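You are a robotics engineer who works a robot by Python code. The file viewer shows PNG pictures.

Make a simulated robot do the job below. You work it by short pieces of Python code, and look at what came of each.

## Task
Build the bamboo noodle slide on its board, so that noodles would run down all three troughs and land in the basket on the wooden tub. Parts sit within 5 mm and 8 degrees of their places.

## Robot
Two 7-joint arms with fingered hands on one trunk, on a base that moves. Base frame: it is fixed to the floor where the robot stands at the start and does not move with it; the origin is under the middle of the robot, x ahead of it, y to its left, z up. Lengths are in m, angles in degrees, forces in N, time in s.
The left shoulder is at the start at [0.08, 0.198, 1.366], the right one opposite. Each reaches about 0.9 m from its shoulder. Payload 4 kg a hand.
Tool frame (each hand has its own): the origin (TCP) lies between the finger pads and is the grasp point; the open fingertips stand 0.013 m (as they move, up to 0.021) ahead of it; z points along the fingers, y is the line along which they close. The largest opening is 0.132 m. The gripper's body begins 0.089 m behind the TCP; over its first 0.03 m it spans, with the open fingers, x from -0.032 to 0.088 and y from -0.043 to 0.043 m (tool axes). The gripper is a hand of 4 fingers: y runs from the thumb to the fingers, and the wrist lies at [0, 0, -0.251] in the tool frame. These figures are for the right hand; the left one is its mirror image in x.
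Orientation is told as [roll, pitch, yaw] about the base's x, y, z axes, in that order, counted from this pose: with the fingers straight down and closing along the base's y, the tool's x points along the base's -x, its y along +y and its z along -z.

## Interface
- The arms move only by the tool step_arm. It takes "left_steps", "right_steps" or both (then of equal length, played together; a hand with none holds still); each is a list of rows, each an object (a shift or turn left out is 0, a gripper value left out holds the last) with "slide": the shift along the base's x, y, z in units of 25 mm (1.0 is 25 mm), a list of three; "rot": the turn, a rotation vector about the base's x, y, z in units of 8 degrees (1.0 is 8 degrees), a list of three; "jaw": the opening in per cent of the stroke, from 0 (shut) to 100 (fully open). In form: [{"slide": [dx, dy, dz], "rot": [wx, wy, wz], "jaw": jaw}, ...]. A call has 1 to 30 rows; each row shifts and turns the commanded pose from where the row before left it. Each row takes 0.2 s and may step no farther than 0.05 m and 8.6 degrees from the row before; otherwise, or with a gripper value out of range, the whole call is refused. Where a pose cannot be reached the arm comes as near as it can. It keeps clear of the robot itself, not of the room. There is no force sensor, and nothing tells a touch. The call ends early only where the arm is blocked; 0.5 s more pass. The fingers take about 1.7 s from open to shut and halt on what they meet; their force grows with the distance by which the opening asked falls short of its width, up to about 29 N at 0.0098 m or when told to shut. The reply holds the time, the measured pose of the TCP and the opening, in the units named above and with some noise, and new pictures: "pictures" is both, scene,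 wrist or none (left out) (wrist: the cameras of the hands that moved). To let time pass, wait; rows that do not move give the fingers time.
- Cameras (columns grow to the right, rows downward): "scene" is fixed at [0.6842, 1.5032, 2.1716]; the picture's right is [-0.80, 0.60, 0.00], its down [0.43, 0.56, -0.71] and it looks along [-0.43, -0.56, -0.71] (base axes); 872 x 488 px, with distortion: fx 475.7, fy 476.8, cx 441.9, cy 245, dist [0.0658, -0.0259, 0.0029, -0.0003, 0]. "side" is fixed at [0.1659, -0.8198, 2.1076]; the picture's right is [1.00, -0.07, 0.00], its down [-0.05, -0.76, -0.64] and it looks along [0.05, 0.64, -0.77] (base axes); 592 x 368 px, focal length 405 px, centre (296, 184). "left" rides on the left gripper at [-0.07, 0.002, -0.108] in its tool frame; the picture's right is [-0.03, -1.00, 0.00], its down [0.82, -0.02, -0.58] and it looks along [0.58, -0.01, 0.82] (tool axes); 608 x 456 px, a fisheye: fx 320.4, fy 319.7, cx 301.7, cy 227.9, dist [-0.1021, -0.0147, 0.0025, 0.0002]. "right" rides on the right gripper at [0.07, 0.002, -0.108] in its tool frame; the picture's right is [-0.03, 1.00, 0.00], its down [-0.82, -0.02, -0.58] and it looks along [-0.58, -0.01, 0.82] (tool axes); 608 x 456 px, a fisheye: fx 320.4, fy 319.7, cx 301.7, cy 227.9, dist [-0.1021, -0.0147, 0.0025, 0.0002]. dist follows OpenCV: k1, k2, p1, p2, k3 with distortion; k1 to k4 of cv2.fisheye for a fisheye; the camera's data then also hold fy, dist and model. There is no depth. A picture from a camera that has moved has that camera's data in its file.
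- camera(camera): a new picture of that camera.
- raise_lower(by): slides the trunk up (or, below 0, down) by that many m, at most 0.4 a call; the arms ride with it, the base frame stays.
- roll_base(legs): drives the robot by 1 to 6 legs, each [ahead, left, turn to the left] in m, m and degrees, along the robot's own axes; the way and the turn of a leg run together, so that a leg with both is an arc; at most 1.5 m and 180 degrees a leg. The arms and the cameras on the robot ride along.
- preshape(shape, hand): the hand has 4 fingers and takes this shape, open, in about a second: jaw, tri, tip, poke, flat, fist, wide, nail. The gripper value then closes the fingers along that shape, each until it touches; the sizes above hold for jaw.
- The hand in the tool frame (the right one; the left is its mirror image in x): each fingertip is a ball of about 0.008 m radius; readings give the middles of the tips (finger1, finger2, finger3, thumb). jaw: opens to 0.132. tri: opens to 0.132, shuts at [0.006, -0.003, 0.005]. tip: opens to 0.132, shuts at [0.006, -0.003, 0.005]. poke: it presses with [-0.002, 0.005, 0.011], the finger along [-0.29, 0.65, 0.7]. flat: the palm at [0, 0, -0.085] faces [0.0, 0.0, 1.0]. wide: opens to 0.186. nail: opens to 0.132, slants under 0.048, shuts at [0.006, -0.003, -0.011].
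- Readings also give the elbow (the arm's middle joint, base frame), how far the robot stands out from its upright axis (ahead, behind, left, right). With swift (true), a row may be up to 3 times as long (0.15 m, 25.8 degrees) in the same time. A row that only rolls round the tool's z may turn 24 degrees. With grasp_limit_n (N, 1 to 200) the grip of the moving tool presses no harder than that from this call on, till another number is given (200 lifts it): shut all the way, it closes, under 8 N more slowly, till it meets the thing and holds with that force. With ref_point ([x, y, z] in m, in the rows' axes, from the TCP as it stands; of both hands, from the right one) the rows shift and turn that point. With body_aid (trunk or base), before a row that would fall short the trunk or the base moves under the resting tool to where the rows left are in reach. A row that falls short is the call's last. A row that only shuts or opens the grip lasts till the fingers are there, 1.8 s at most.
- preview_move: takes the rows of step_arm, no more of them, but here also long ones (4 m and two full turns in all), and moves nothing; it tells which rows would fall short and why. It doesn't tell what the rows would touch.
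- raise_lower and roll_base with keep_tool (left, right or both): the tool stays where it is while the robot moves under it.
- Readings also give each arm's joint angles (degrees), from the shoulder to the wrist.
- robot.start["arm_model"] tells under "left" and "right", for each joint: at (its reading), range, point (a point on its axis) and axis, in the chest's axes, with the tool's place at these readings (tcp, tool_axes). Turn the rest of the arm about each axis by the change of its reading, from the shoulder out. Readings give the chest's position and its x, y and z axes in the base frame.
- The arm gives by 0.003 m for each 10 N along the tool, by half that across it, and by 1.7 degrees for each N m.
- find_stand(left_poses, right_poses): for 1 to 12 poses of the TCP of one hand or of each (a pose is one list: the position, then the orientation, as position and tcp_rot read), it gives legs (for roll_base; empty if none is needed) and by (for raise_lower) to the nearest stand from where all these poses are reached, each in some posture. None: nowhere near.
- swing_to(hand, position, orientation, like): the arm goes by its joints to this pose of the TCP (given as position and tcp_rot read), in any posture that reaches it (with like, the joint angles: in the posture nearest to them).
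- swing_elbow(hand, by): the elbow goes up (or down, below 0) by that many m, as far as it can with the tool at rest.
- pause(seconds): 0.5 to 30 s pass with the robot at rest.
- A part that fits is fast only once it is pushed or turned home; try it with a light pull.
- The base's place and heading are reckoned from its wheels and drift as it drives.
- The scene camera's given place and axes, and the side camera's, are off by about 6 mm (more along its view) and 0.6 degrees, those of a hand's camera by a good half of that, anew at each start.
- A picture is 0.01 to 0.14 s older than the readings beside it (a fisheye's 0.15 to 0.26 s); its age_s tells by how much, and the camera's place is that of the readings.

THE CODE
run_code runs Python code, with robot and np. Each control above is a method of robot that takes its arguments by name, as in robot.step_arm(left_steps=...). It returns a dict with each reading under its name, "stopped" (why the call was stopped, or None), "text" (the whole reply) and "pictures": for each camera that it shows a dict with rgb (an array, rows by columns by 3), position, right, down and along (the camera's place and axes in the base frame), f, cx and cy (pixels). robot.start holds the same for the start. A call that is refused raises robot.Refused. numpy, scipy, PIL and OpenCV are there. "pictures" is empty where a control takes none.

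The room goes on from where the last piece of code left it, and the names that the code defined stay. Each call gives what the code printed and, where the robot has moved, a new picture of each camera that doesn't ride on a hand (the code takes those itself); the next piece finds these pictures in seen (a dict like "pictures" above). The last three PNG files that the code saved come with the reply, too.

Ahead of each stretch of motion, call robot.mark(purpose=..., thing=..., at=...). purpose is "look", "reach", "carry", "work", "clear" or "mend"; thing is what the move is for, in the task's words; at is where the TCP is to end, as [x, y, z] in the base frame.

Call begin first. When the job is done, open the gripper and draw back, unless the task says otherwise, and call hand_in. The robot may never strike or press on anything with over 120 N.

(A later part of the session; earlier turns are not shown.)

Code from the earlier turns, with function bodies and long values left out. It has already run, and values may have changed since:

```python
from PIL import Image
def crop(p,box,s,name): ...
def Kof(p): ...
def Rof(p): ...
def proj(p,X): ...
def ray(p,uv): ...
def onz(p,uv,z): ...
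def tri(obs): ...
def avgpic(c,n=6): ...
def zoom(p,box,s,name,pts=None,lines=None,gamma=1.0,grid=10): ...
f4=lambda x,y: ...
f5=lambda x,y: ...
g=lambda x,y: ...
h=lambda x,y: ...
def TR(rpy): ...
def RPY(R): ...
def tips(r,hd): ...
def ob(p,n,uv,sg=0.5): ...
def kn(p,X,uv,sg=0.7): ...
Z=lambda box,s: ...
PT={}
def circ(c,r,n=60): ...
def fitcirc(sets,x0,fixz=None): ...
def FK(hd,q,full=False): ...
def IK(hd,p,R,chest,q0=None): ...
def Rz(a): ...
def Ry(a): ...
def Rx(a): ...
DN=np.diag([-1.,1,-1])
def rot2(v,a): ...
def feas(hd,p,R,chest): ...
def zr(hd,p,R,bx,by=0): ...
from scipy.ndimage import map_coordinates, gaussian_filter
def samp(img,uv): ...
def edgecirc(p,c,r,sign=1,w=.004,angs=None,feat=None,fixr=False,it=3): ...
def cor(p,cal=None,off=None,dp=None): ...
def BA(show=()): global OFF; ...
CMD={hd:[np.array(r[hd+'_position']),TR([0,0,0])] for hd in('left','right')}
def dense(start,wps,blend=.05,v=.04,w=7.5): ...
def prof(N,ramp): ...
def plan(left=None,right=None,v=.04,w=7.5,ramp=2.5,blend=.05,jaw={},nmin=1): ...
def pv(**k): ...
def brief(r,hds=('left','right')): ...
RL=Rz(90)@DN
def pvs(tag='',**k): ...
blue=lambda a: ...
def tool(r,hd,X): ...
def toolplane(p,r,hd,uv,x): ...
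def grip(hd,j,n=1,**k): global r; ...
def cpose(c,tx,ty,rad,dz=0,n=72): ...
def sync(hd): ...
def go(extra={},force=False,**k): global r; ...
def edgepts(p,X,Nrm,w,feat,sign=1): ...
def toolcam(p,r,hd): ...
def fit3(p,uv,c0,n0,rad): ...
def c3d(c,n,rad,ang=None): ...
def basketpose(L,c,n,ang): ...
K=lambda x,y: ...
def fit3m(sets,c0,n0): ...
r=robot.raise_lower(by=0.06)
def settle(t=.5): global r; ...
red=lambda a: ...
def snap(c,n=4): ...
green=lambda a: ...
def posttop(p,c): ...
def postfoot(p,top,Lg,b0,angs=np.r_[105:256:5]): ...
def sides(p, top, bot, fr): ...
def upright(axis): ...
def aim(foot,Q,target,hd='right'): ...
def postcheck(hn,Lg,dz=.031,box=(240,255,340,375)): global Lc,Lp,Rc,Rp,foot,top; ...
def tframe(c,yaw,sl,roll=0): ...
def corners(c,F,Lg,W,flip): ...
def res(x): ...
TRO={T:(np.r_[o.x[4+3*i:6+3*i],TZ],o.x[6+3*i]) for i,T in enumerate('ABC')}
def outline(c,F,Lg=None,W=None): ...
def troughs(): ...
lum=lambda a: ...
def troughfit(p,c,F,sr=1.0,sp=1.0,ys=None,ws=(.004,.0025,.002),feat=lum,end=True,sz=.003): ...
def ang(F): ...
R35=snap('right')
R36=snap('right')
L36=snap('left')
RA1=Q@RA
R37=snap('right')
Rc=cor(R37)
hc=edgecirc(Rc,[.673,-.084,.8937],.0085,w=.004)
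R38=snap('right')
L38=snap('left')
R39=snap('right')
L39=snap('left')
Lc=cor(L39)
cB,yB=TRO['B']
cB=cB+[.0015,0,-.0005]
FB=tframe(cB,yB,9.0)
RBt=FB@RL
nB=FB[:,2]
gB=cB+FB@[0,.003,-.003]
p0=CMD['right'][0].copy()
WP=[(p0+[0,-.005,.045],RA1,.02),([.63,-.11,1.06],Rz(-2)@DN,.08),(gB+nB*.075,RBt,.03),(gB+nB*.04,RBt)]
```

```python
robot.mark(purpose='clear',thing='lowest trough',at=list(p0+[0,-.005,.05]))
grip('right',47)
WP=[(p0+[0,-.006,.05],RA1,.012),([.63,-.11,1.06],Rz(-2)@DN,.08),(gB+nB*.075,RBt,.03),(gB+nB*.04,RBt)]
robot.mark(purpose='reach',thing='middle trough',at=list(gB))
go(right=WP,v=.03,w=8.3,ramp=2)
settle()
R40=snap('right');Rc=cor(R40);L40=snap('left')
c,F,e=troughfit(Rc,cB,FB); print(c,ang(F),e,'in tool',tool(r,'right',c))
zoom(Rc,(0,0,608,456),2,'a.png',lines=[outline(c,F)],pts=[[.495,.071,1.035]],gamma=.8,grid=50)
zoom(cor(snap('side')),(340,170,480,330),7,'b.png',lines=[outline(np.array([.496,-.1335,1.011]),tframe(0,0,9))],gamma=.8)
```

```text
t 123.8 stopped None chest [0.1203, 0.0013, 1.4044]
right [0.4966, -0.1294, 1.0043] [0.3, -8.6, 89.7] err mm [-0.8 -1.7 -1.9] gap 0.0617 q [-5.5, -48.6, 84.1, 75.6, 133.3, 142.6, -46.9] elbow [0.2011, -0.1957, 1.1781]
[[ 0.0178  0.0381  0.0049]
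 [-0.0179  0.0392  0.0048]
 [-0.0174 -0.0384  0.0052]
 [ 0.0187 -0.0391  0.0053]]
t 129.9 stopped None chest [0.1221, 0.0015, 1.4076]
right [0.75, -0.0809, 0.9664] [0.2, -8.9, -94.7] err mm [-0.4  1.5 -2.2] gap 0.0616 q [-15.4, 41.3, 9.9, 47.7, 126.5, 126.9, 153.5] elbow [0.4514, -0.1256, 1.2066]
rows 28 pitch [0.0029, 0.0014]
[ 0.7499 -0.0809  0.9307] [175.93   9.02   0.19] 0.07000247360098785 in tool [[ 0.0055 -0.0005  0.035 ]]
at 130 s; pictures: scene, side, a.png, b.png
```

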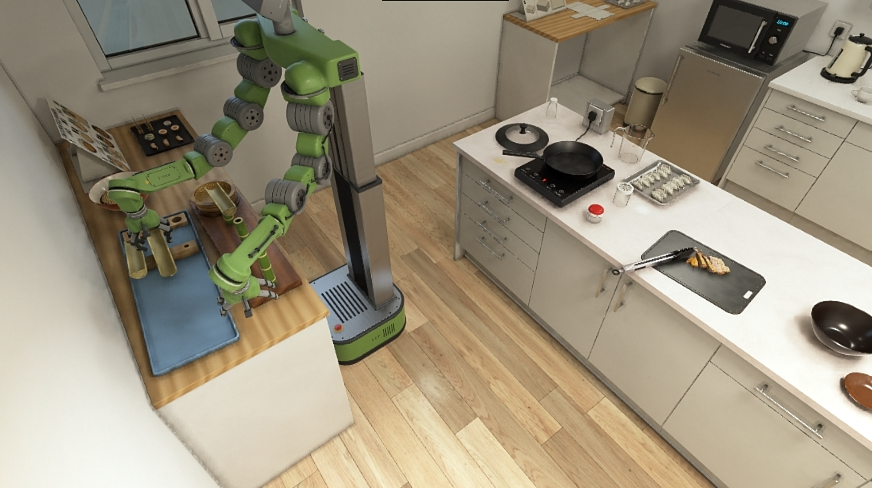

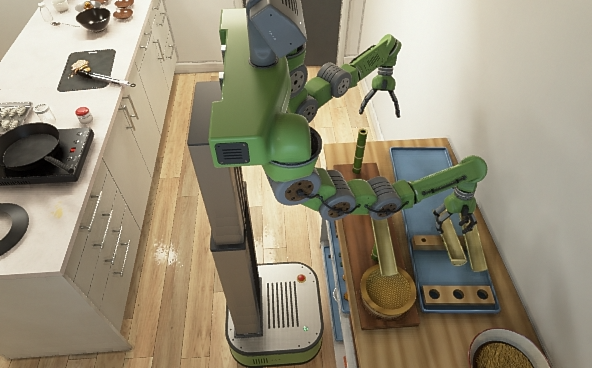

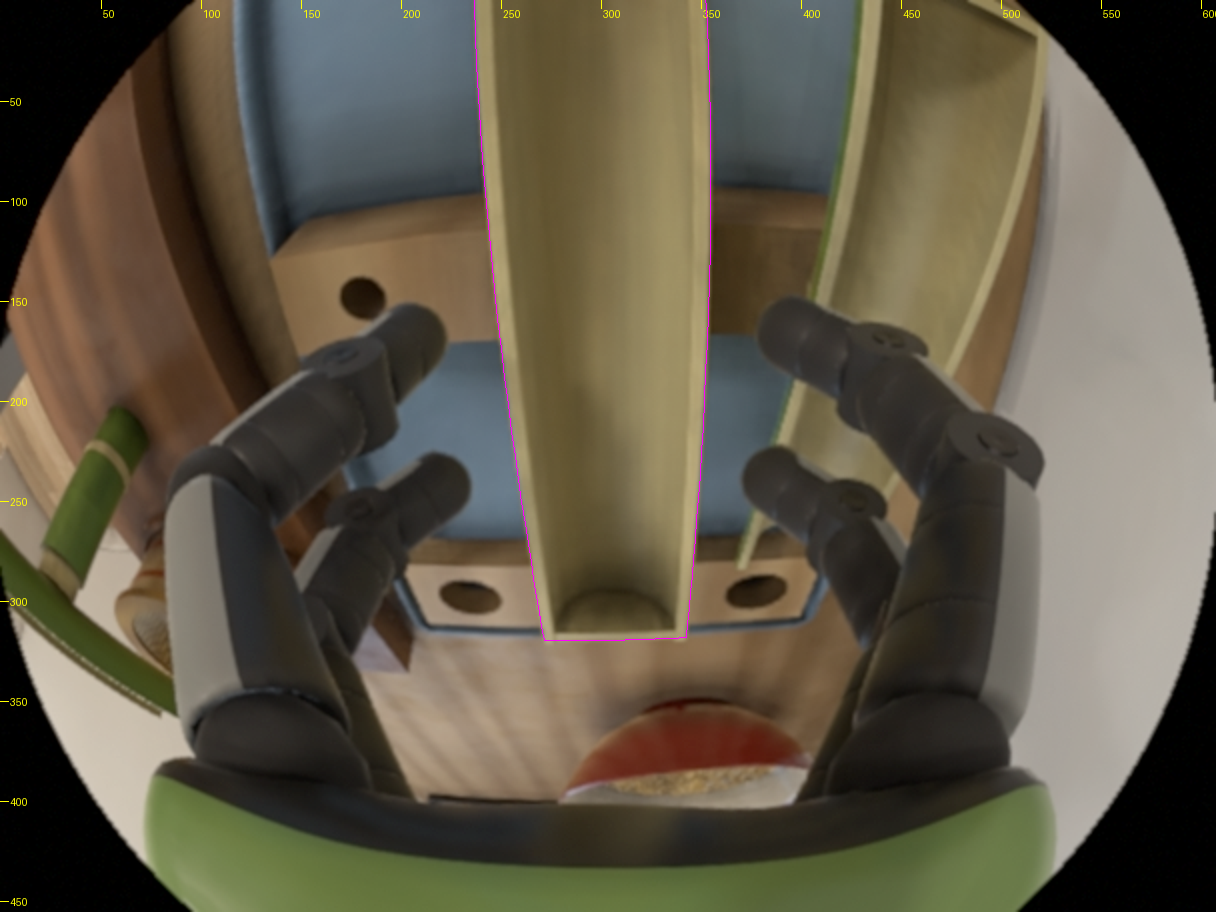

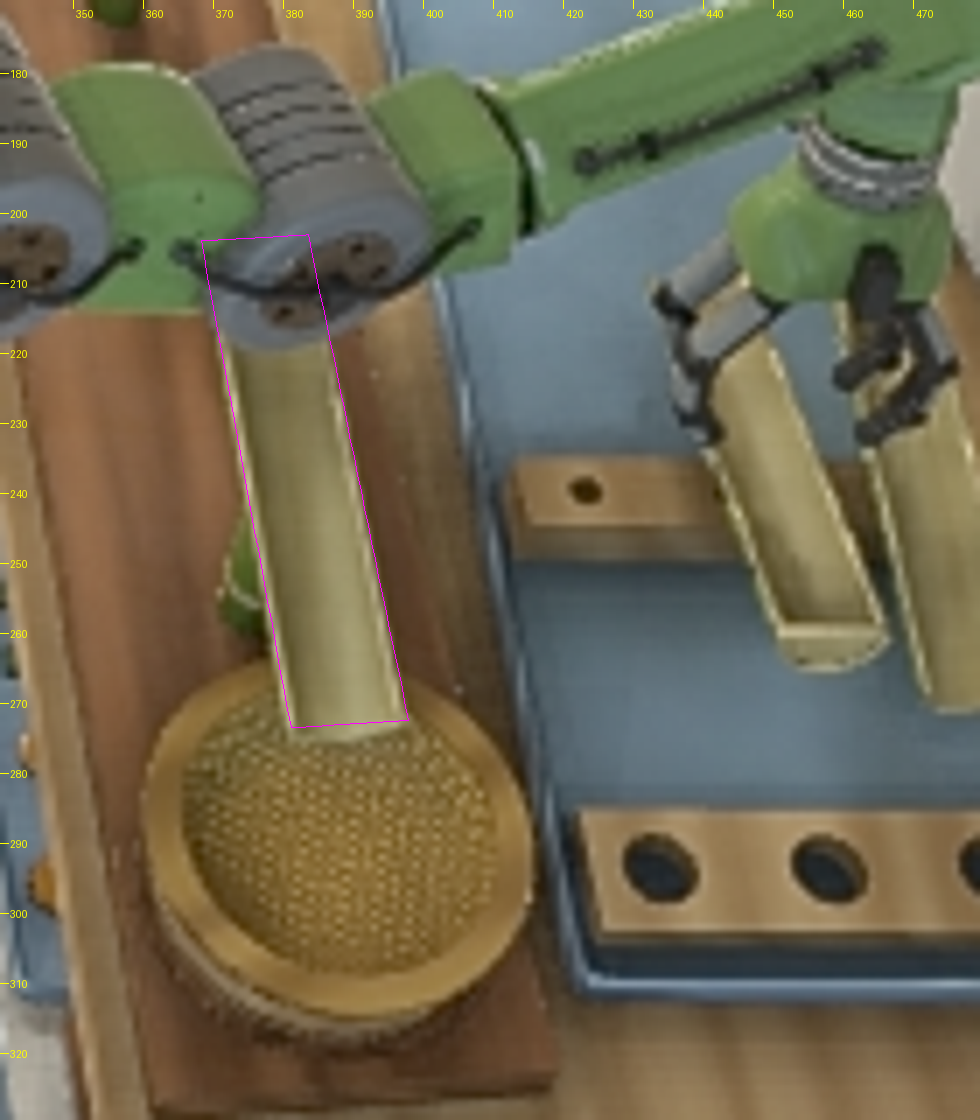

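```python
hc=edgecirc(Rc,[.672,-.083,.893],.008,w=.004,angs=np.r_[-10:260:6]); print('rack hole A',hc[:3])
print('post rack holes',edgecirc(Rc,[*PT['pS'][:2],.877],.017,w=.006)[:3],edgecirc(Rc,[*PT['pL'][:2],.877],.017,w=.006)[:3])
T=TR(r['right_tcp_rot']); d=T@(tool(r,'right',c)[0]-[.0029,0,-.0007]); RBt=Rz(.4)@RBt
go(right=[(CMD['right'][0]+d+[0,0,.0005],RBt)],v=.011,ramp=2)
R41=snap('right');Rc=cor(R41)
c,F,e=troughfit(Rc,c,F); rel=tool(r,'right',c)[0]; print(c,ang(F),e,'in tool',rel)
zoom(Rc,(0,0,608,456),2,'a.png',lines=[outline(c,F)],gamma=.8,grid=50)
```

```text
rack hole A (array([ 0.6717, -0.0814,  0.893 ]), np.float64(0.007932688884784779), 0.08696204737893617)
post rack holes (array([ 0.6561, -0.2764,  0.877 ]), np.float64(0.01686782112818863), 0.30034818728603974) (array([ 0.8119, -0.289 ,  0.877 ]), np.float64(0.016772957153087464), 0.3026394610348357)
t 132.1 stopped None chest [0.1224, 0.0016, 1.4076]
right [0.7498, -0.087, 0.9335] [0.2, -8.9, -94.1] err mm [ 0.1 -1.7  0.1] gap 0.0616 q [-15.1, 42.7, 5.3, 45.7, 131.4, 118.6, 158.4] elbow [0.4539, -0.1328, 1.199]
rows 5 pitch [0.0031, 0.0014]
[ 0.7496 -0.0831  0.9316] [175.84   9.01   0.59] 0.08423618639240293 in tool [ 0.0041 -0.0005  0.0012]
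at 132 s; pictures: scene, side, a.png
```

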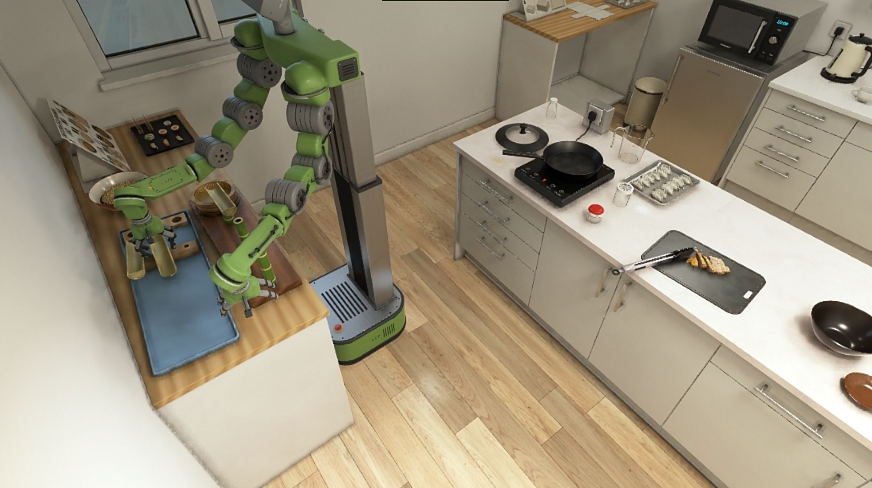

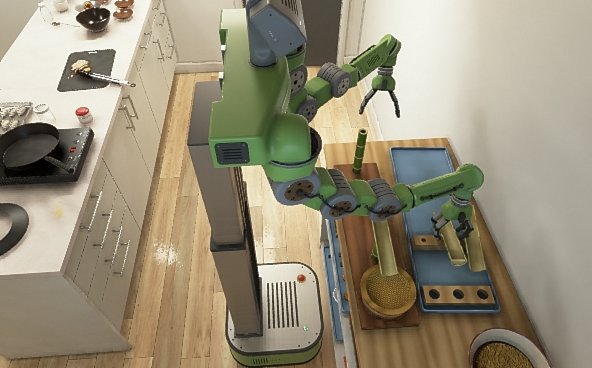

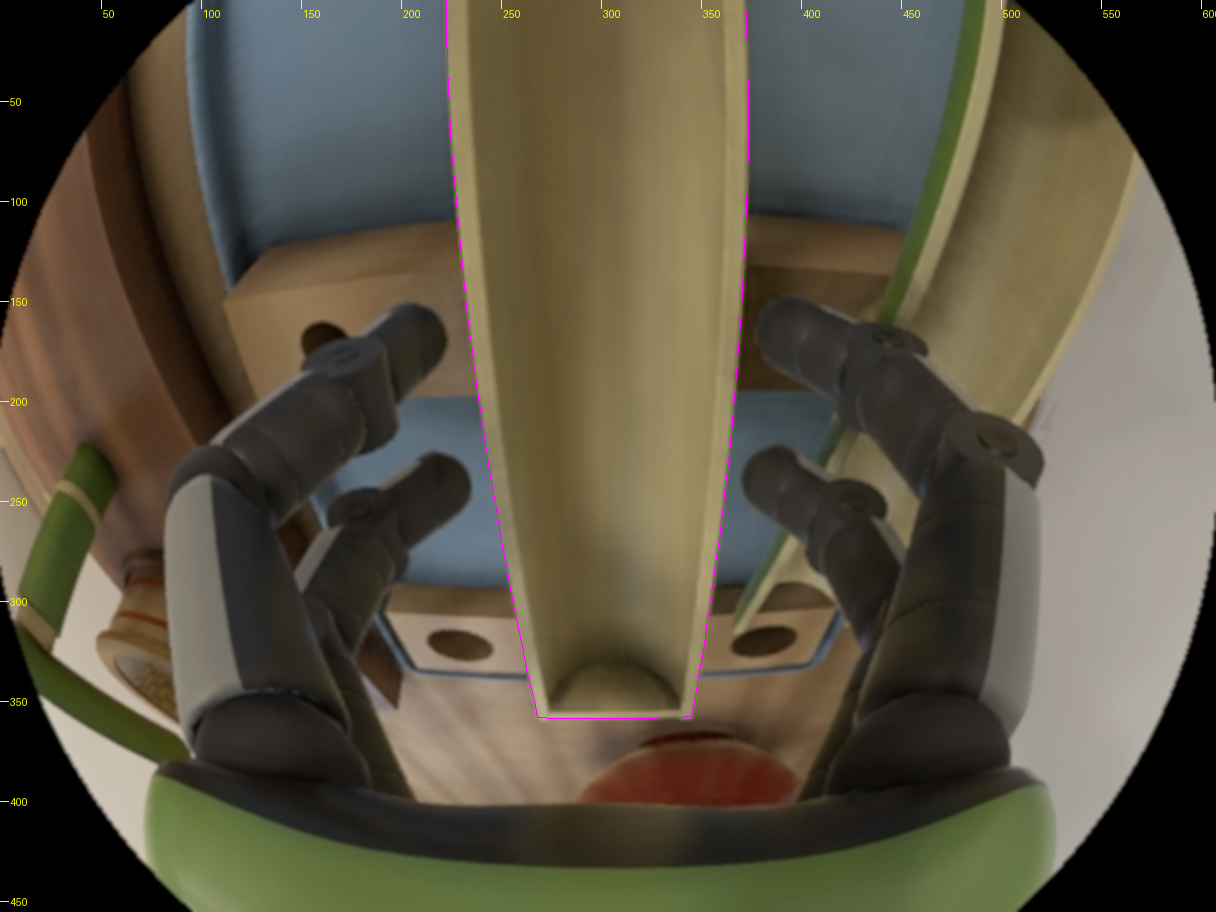

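```python
zoom(Rc,(180,100,430,220),5,'c.png',gamma=.7,grid=10)
dd=-nB*.002
r=robot.step_arm(right_steps=[{'slide':list(map(float,dd/.025))},{'jaw':0}],grasp_limit_n=20); CMD['right'][0]=CMD['right'][0]+dd; brief(r,['right']); print(np.array(r['right_fingertips']))
R42=snap('right');Rc=cor(R42); gB_r=r
cg,Fg,e=troughfit(Rc,c,F); print(cg,ang(Fg),e,'in tool',tool(r,'right',cg))
robot.mark(purpose='carry',thing='middle trough',at=[.495,.071,1.07])
p0=CMD['right'][0].copy()
go(right=[(p0+[0,0,.045],None)],v=.011,ramp=1.5)
R43=snap('right');Rc=cor(R43);L43=snap('left')
c,F,e=troughfit(Rc,cg+[0,0,.045],Fg); print(c,ang(F),e,'in tool',tool(r,'right',c))
Image.fromarray(np.hstack([R42['rgb'],R43['rgb']])).resize((1824,684),Image.BICUBIC).save('a.png')
zoom(cor(L43),(365,245,455,345),10,'b.png',gamma=.8)
```

```text
t 133.7 stopped None chest [0.1226, 0.0016, 1.4076]
right [0.7494, -0.0864, 0.9295] [0.1, -8.9, -94.1] err mm [-0.3 -0.8 -1.9] gap 0.045 q [-15.0, 42.7, 5.0, 45.6, 131.7, 118.1, 158.7] elbow [0.4524, -0.129, 1.1988]
[[ 0.0184  0.0296  0.0039]
 [-0.0177  0.0283  0.0036]
 [-0.0176 -0.0303  0.0044]
 [ 0.0185 -0.0298  0.0045]]
[ 0.7486 -0.0836  0.931 ] [175.82   8.94   0.84] 0.08492544639646105 in tool [[ 0.0025 -0.0009 -0.0019]]
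t 135.3 stopped None chest [0.1226, 0.0016, 1.4076]
right [0.7484, -0.087, 0.9752] [0.2, -8.9, -94.1] err mm [-1.3 -1.4 -1.2] gap 0.0449 q [-15.1, 40.0, 11.8, 49.0, 124.4, 129.8, 150.5] elbow [0.4484, -0.1314, 1.205]
rows 6 pitch [0.0032, 0.0014]
[ 0.7479 -0.0826  0.9769] [175.77   9.18   1.08] 0.14336232860003018 in tool [[ 0.0041 -0.0008 -0.0024]]
at 135 s; pictures: scene, side, c.png, a.png, b.png
```

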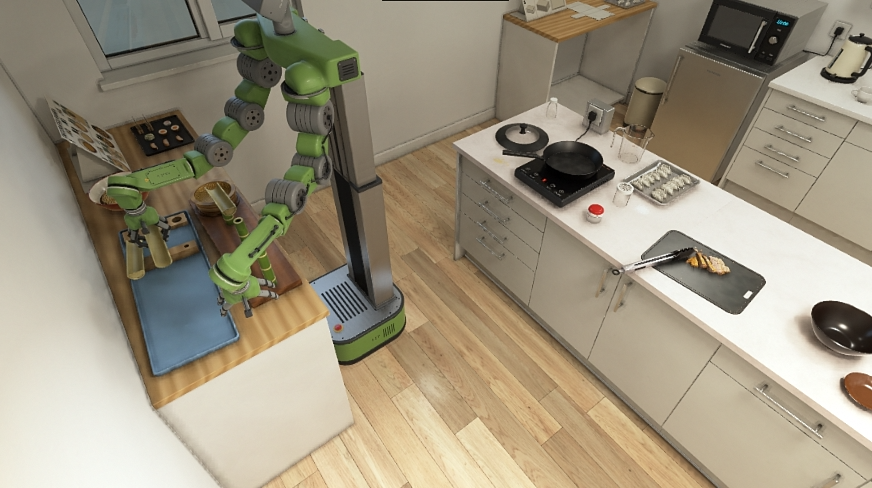

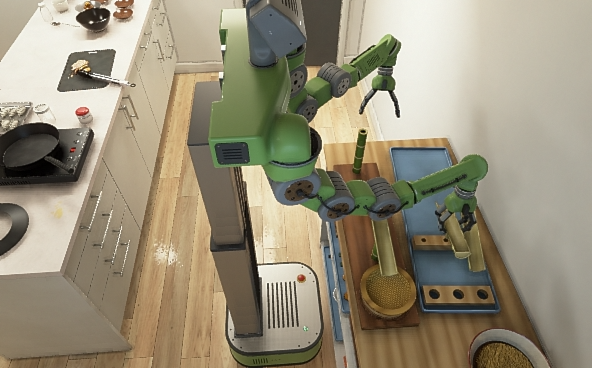

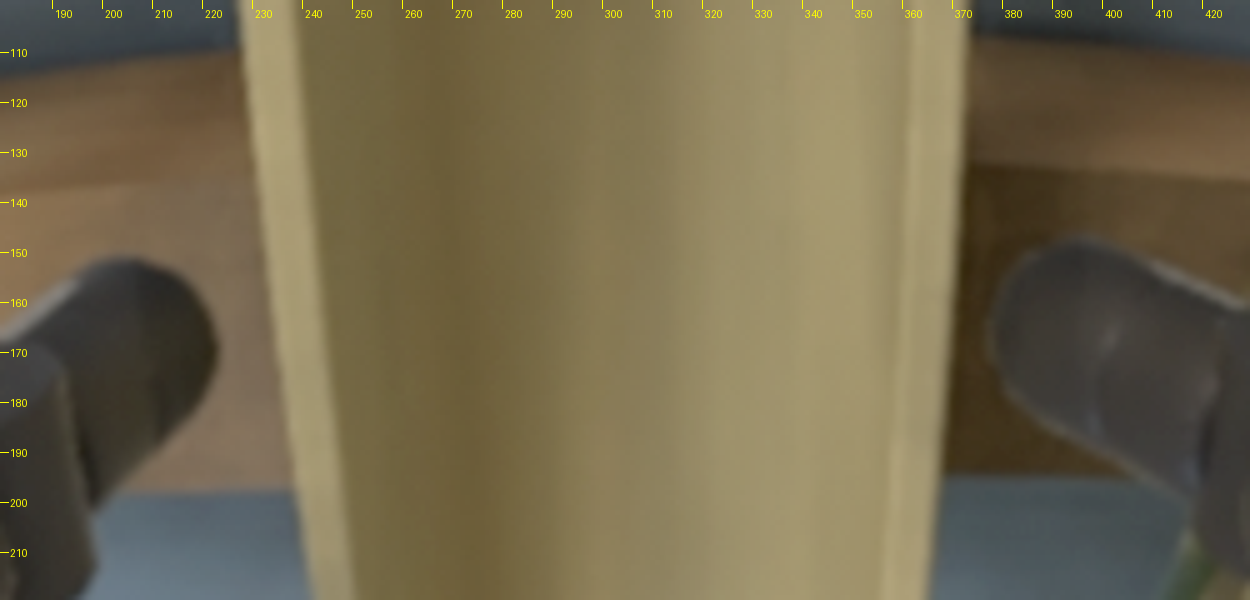

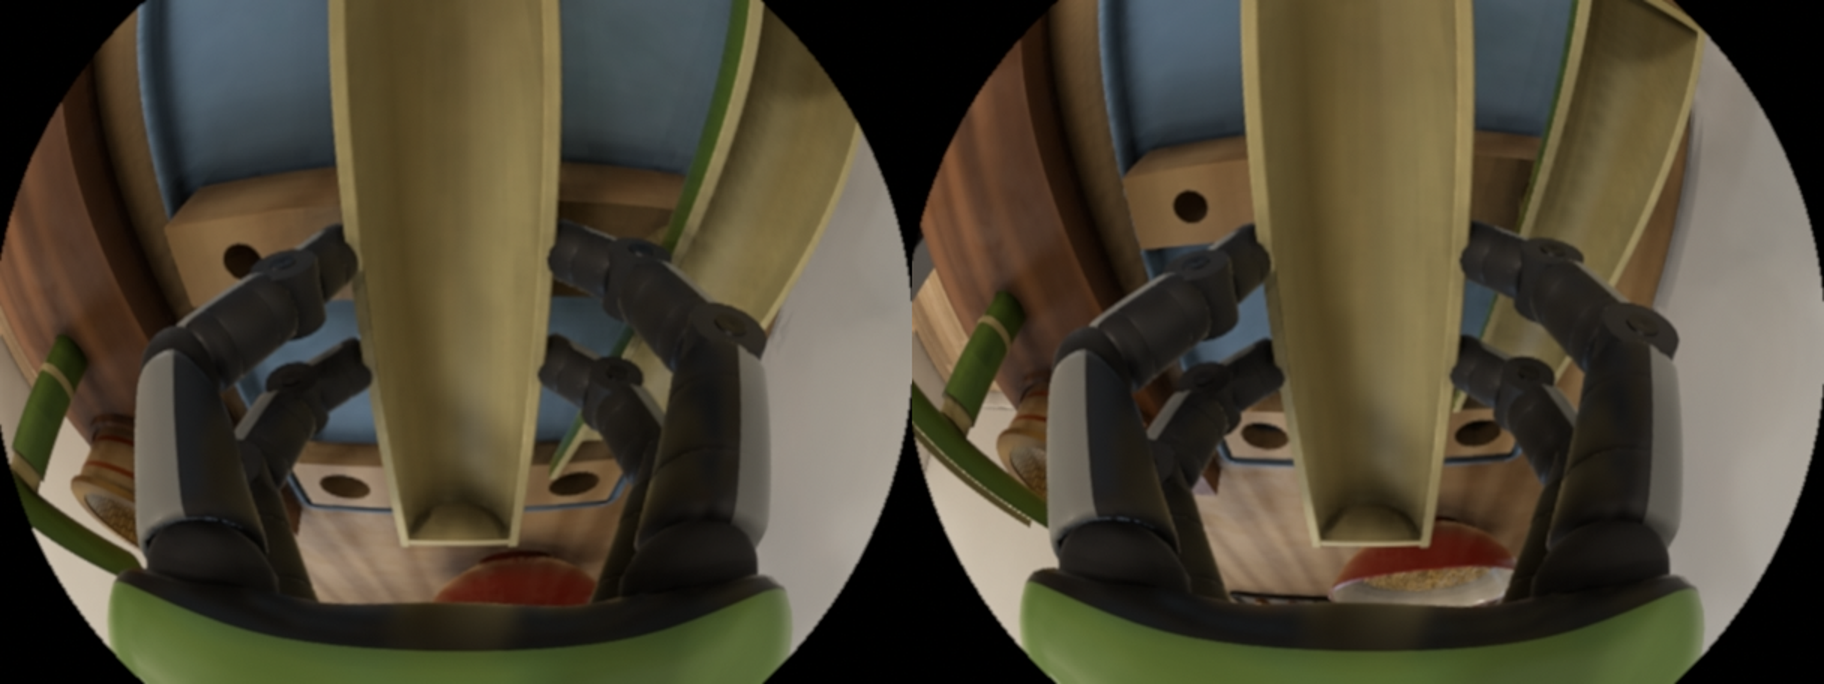

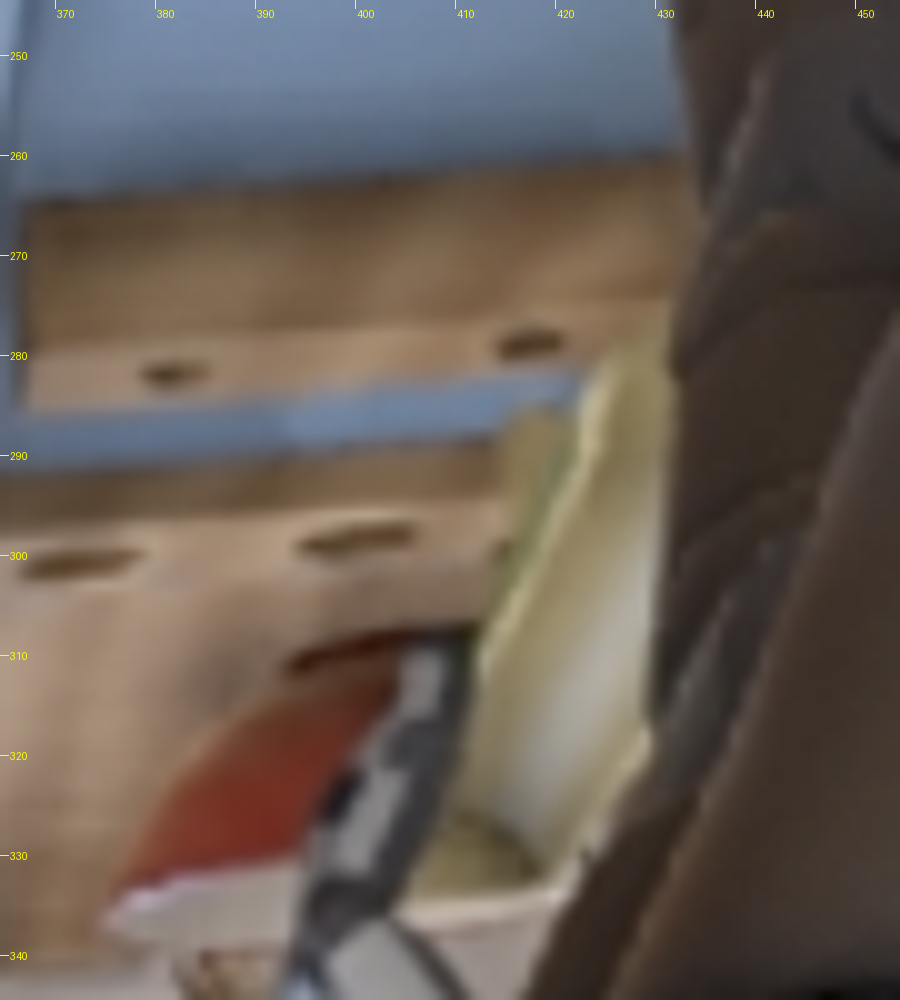

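```python
w5=Z((180,100),5)
E=onz(cor(R41),[w5(200,181),w5(1050,167),w5(200,491),w5(1000,475)],.8935); print(E, E.mean(0))
mid=E.mean(0); seatB=np.array([.7492,mid[1]+(.7492-mid[0])*np.tan(np.radians(-4.3)),.8935])
# same reading frame as R41: shift by the commanded 2 mm
tgB=R41['t']+dd; print('seat from tcp',seatB-tgB, 'by readings',seatB-gB_r['right_position'])
print('closed end rows A,B',[ (lambda p:np.argmin(np.gradient(gaussian_filter(lum(p['rgb'].astype(float))[345:385,290:320].mean(1),.7)))+345)(p) for p in(R35,R36,R42,R43)])
R0_=CMD['right'][1].copy(); Qb=Rz(184.15); pegB=np.r_[(seatB-tgB)[:2],-.036]
tgt=np.array([.4945,.0712,1.035+.043])-Qb@pegB; print(tgt)
WP=[([.745,-.08,1.04],Rz(5)@R0_,.04),([.68,-.01,1.10],Rz(92)@R0_),([.60,.06,1.118],Rz(168)@R0_),(tgt,Qb@R0_)]
pvs(right=WP,v=.035,w=8.2,ramp=2)
```

```text
[[ 0.7101 -0.0674  0.8935]
 [ 0.7935 -0.0738  0.8935]
 [ 0.7003 -0.1064  0.8935]
 [ 0.7899 -0.113   0.8935]] [ 0.7484 -0.0901  0.8935]
seat from tcp [-0.0006 -0.0029 -0.038 ] by readings [-0.0002 -0.0038 -0.036 ]
closed end rows A,B [np.int64(383), np.int64(371), np.int64(363), np.int64(364)]
[0.4941 0.0683 1.114 ]
 rows 27 ['every row is in reach']
at 135 s; pictures: scene, side
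```

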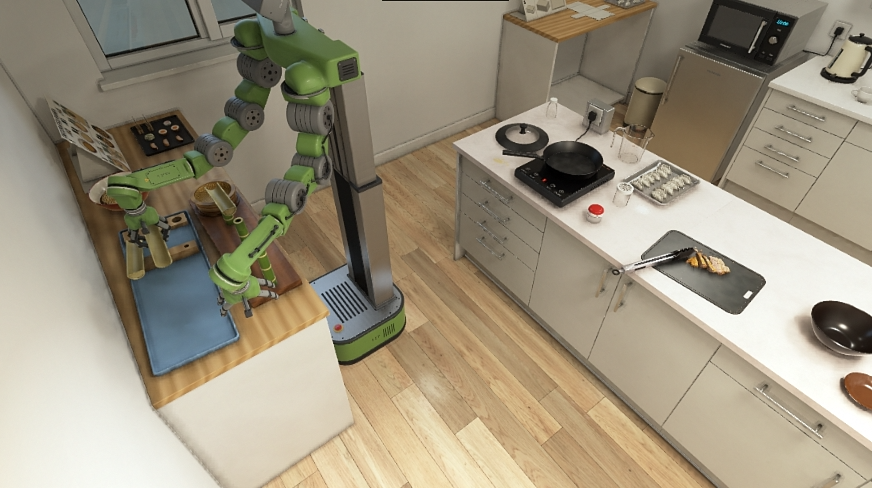

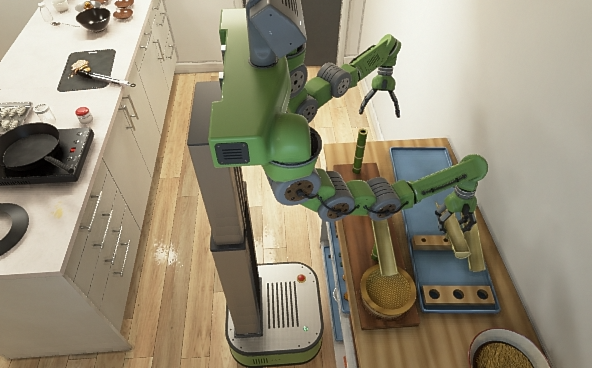

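```python
WP[-1]=(tgt+[.0008,.0008,.001],Qb@R0_)
go(right=WP,v=.035,w=8.2,ramp=2)
settle();brief(r,['right'])
R44=snap('right');Rc=cor(R44);L44=snap('left');Lc=cor(L44)
Image.fromarray(np.hstack([R43['rgb'],R44['rgb']])).resize((1824,684),Image.BICUBIC).save('a.png')
zoom(Lc,(240,320,320,400),12,'b.png',gamma=.8,lines=[circ([.4945,.0712,1.035],.0104)])
```

```text
t 141.3 stopped None chest [0.1212, 0.0014, 1.411]
right [0.4931, 0.067, 1.114] [0.4, -8.7, 90.1] err mm [-1.8 -2.1 -1. ] gap 0.0449 q [-37.4, -26.8, 94.0, 55.4, 117.3, 160.2, -29.5] elbow [0.2719, -0.1411, 1.2306]
rows 27 pitch [0.0022, 0.0015]
t 141.8 stopped None chest [0.1209, 0.0013, 1.411]
right [0.4928, 0.067, 1.1141] [0.4, -8.7, 90.0] err mm [-2.1 -2.1 -0.9] gap 0.0449 q [-37.4, -26.8, 94.0, 55.3, 117.3, 160.3, -29.5] elbow [0.2719, -0.1411, 1.2306]
at 142 s; pictures: scene, side, a.png, b.png
```

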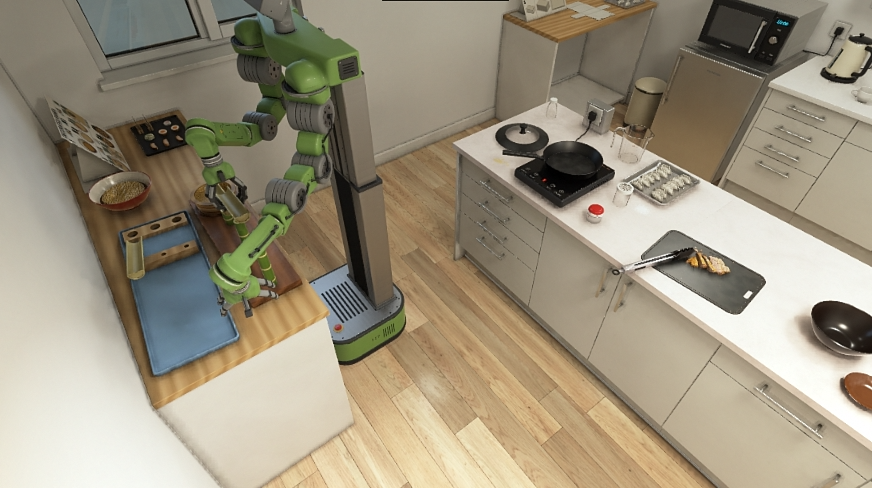

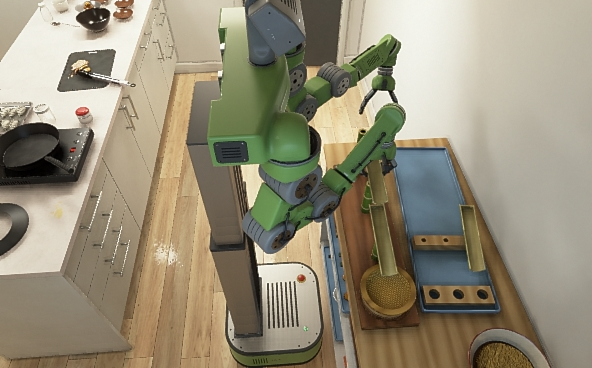

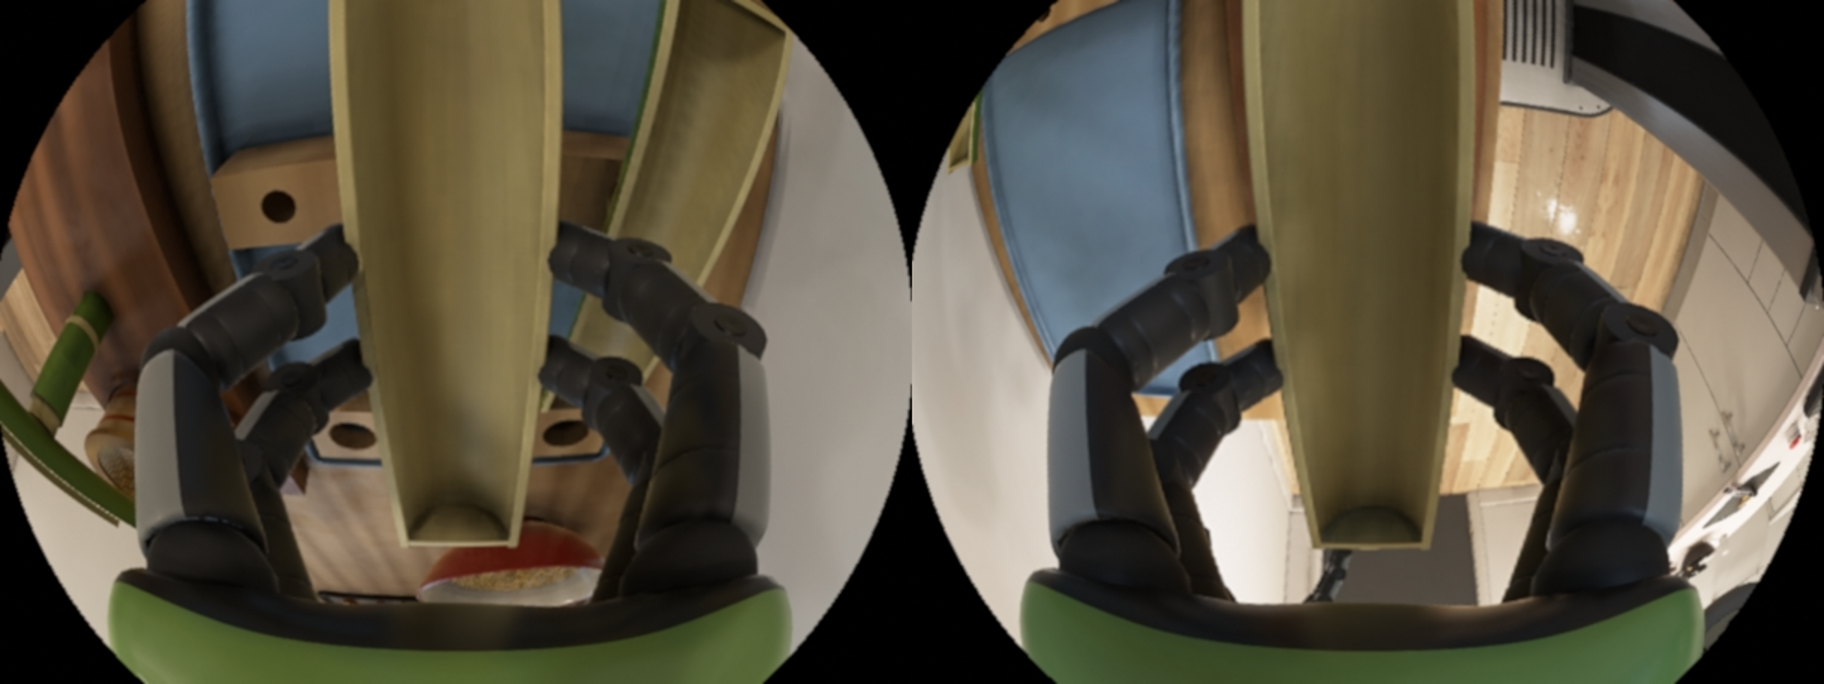

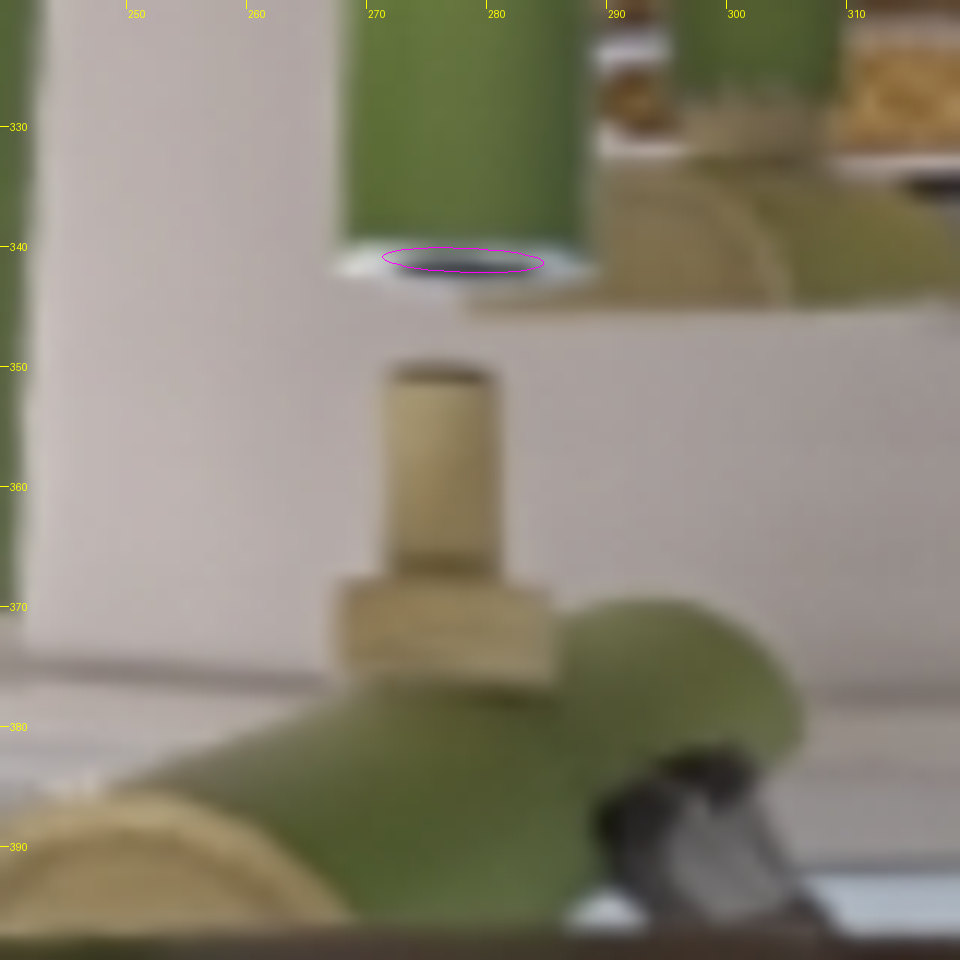

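```python
e0=r['right_position'][2]-CMD['right'][0][2]
p0=CMD['right'][0]+[.0029,.0013,0]
go(right=[(p0-[0,0,.007],None,.003),(p0-[0,0,.0205],None)],v=.005,ramp=1.5)
L45=snap('left'); zoom(cor(L45),(240,320,320,400),12,'a.png',gamma=.8)
if r['right_position'][2]-CMD['right'][0][2]-e0<.002:
    robot.mark(purpose='work',thing='middle trough',at=list(CMD['right'][0]-[0,0,.021]))
    go(right=[(CMD['right'][0]+[0,0,-.0245],None)],v=.006,ramp=1.5)
R46=snap('right');L46=snap('left')
zoom(cor(L46),(240,310,320,390),12,'b.png',gamma=.8)
Image.fromarray(np.hstack([R44['rgb'],R46['rgb']])).resize((1824,684),Image.BICUBIC).save('c.png')
```

```text
t 143.2 stopped None chest [0.121, 0.0013, 1.411]
right [0.4969, 0.0687, 1.0925] [0.5, -8.7, 90.0] err mm [-0.9 -1.7 -2. ] gap 0.0449 q [-37.1, -24.9, 87.4, 59.0, 120.0, 157.2, -27.0] elbow [0.2749, -0.1445, 1.2152]
rows 6 pitch [0.0021, 0.0015]
t 144.7 stopped None chest [0.1202, 0.0017, 1.4132]
right [0.4968, 0.0687, 1.0688] [0.4, -8.7, 90.0] err mm [-1.  -1.7 -1.2] gap 0.0449 q [-37.2, -24.7, 81.9, 62.4, 124.8, 151.6, -22.4] elbow [0.2694, -0.1422, 1.2008]
rows 6 pitch [0.0018, 0.0014]
at 145 s; pictures: scene, side, a.png, b.png, c.png
```

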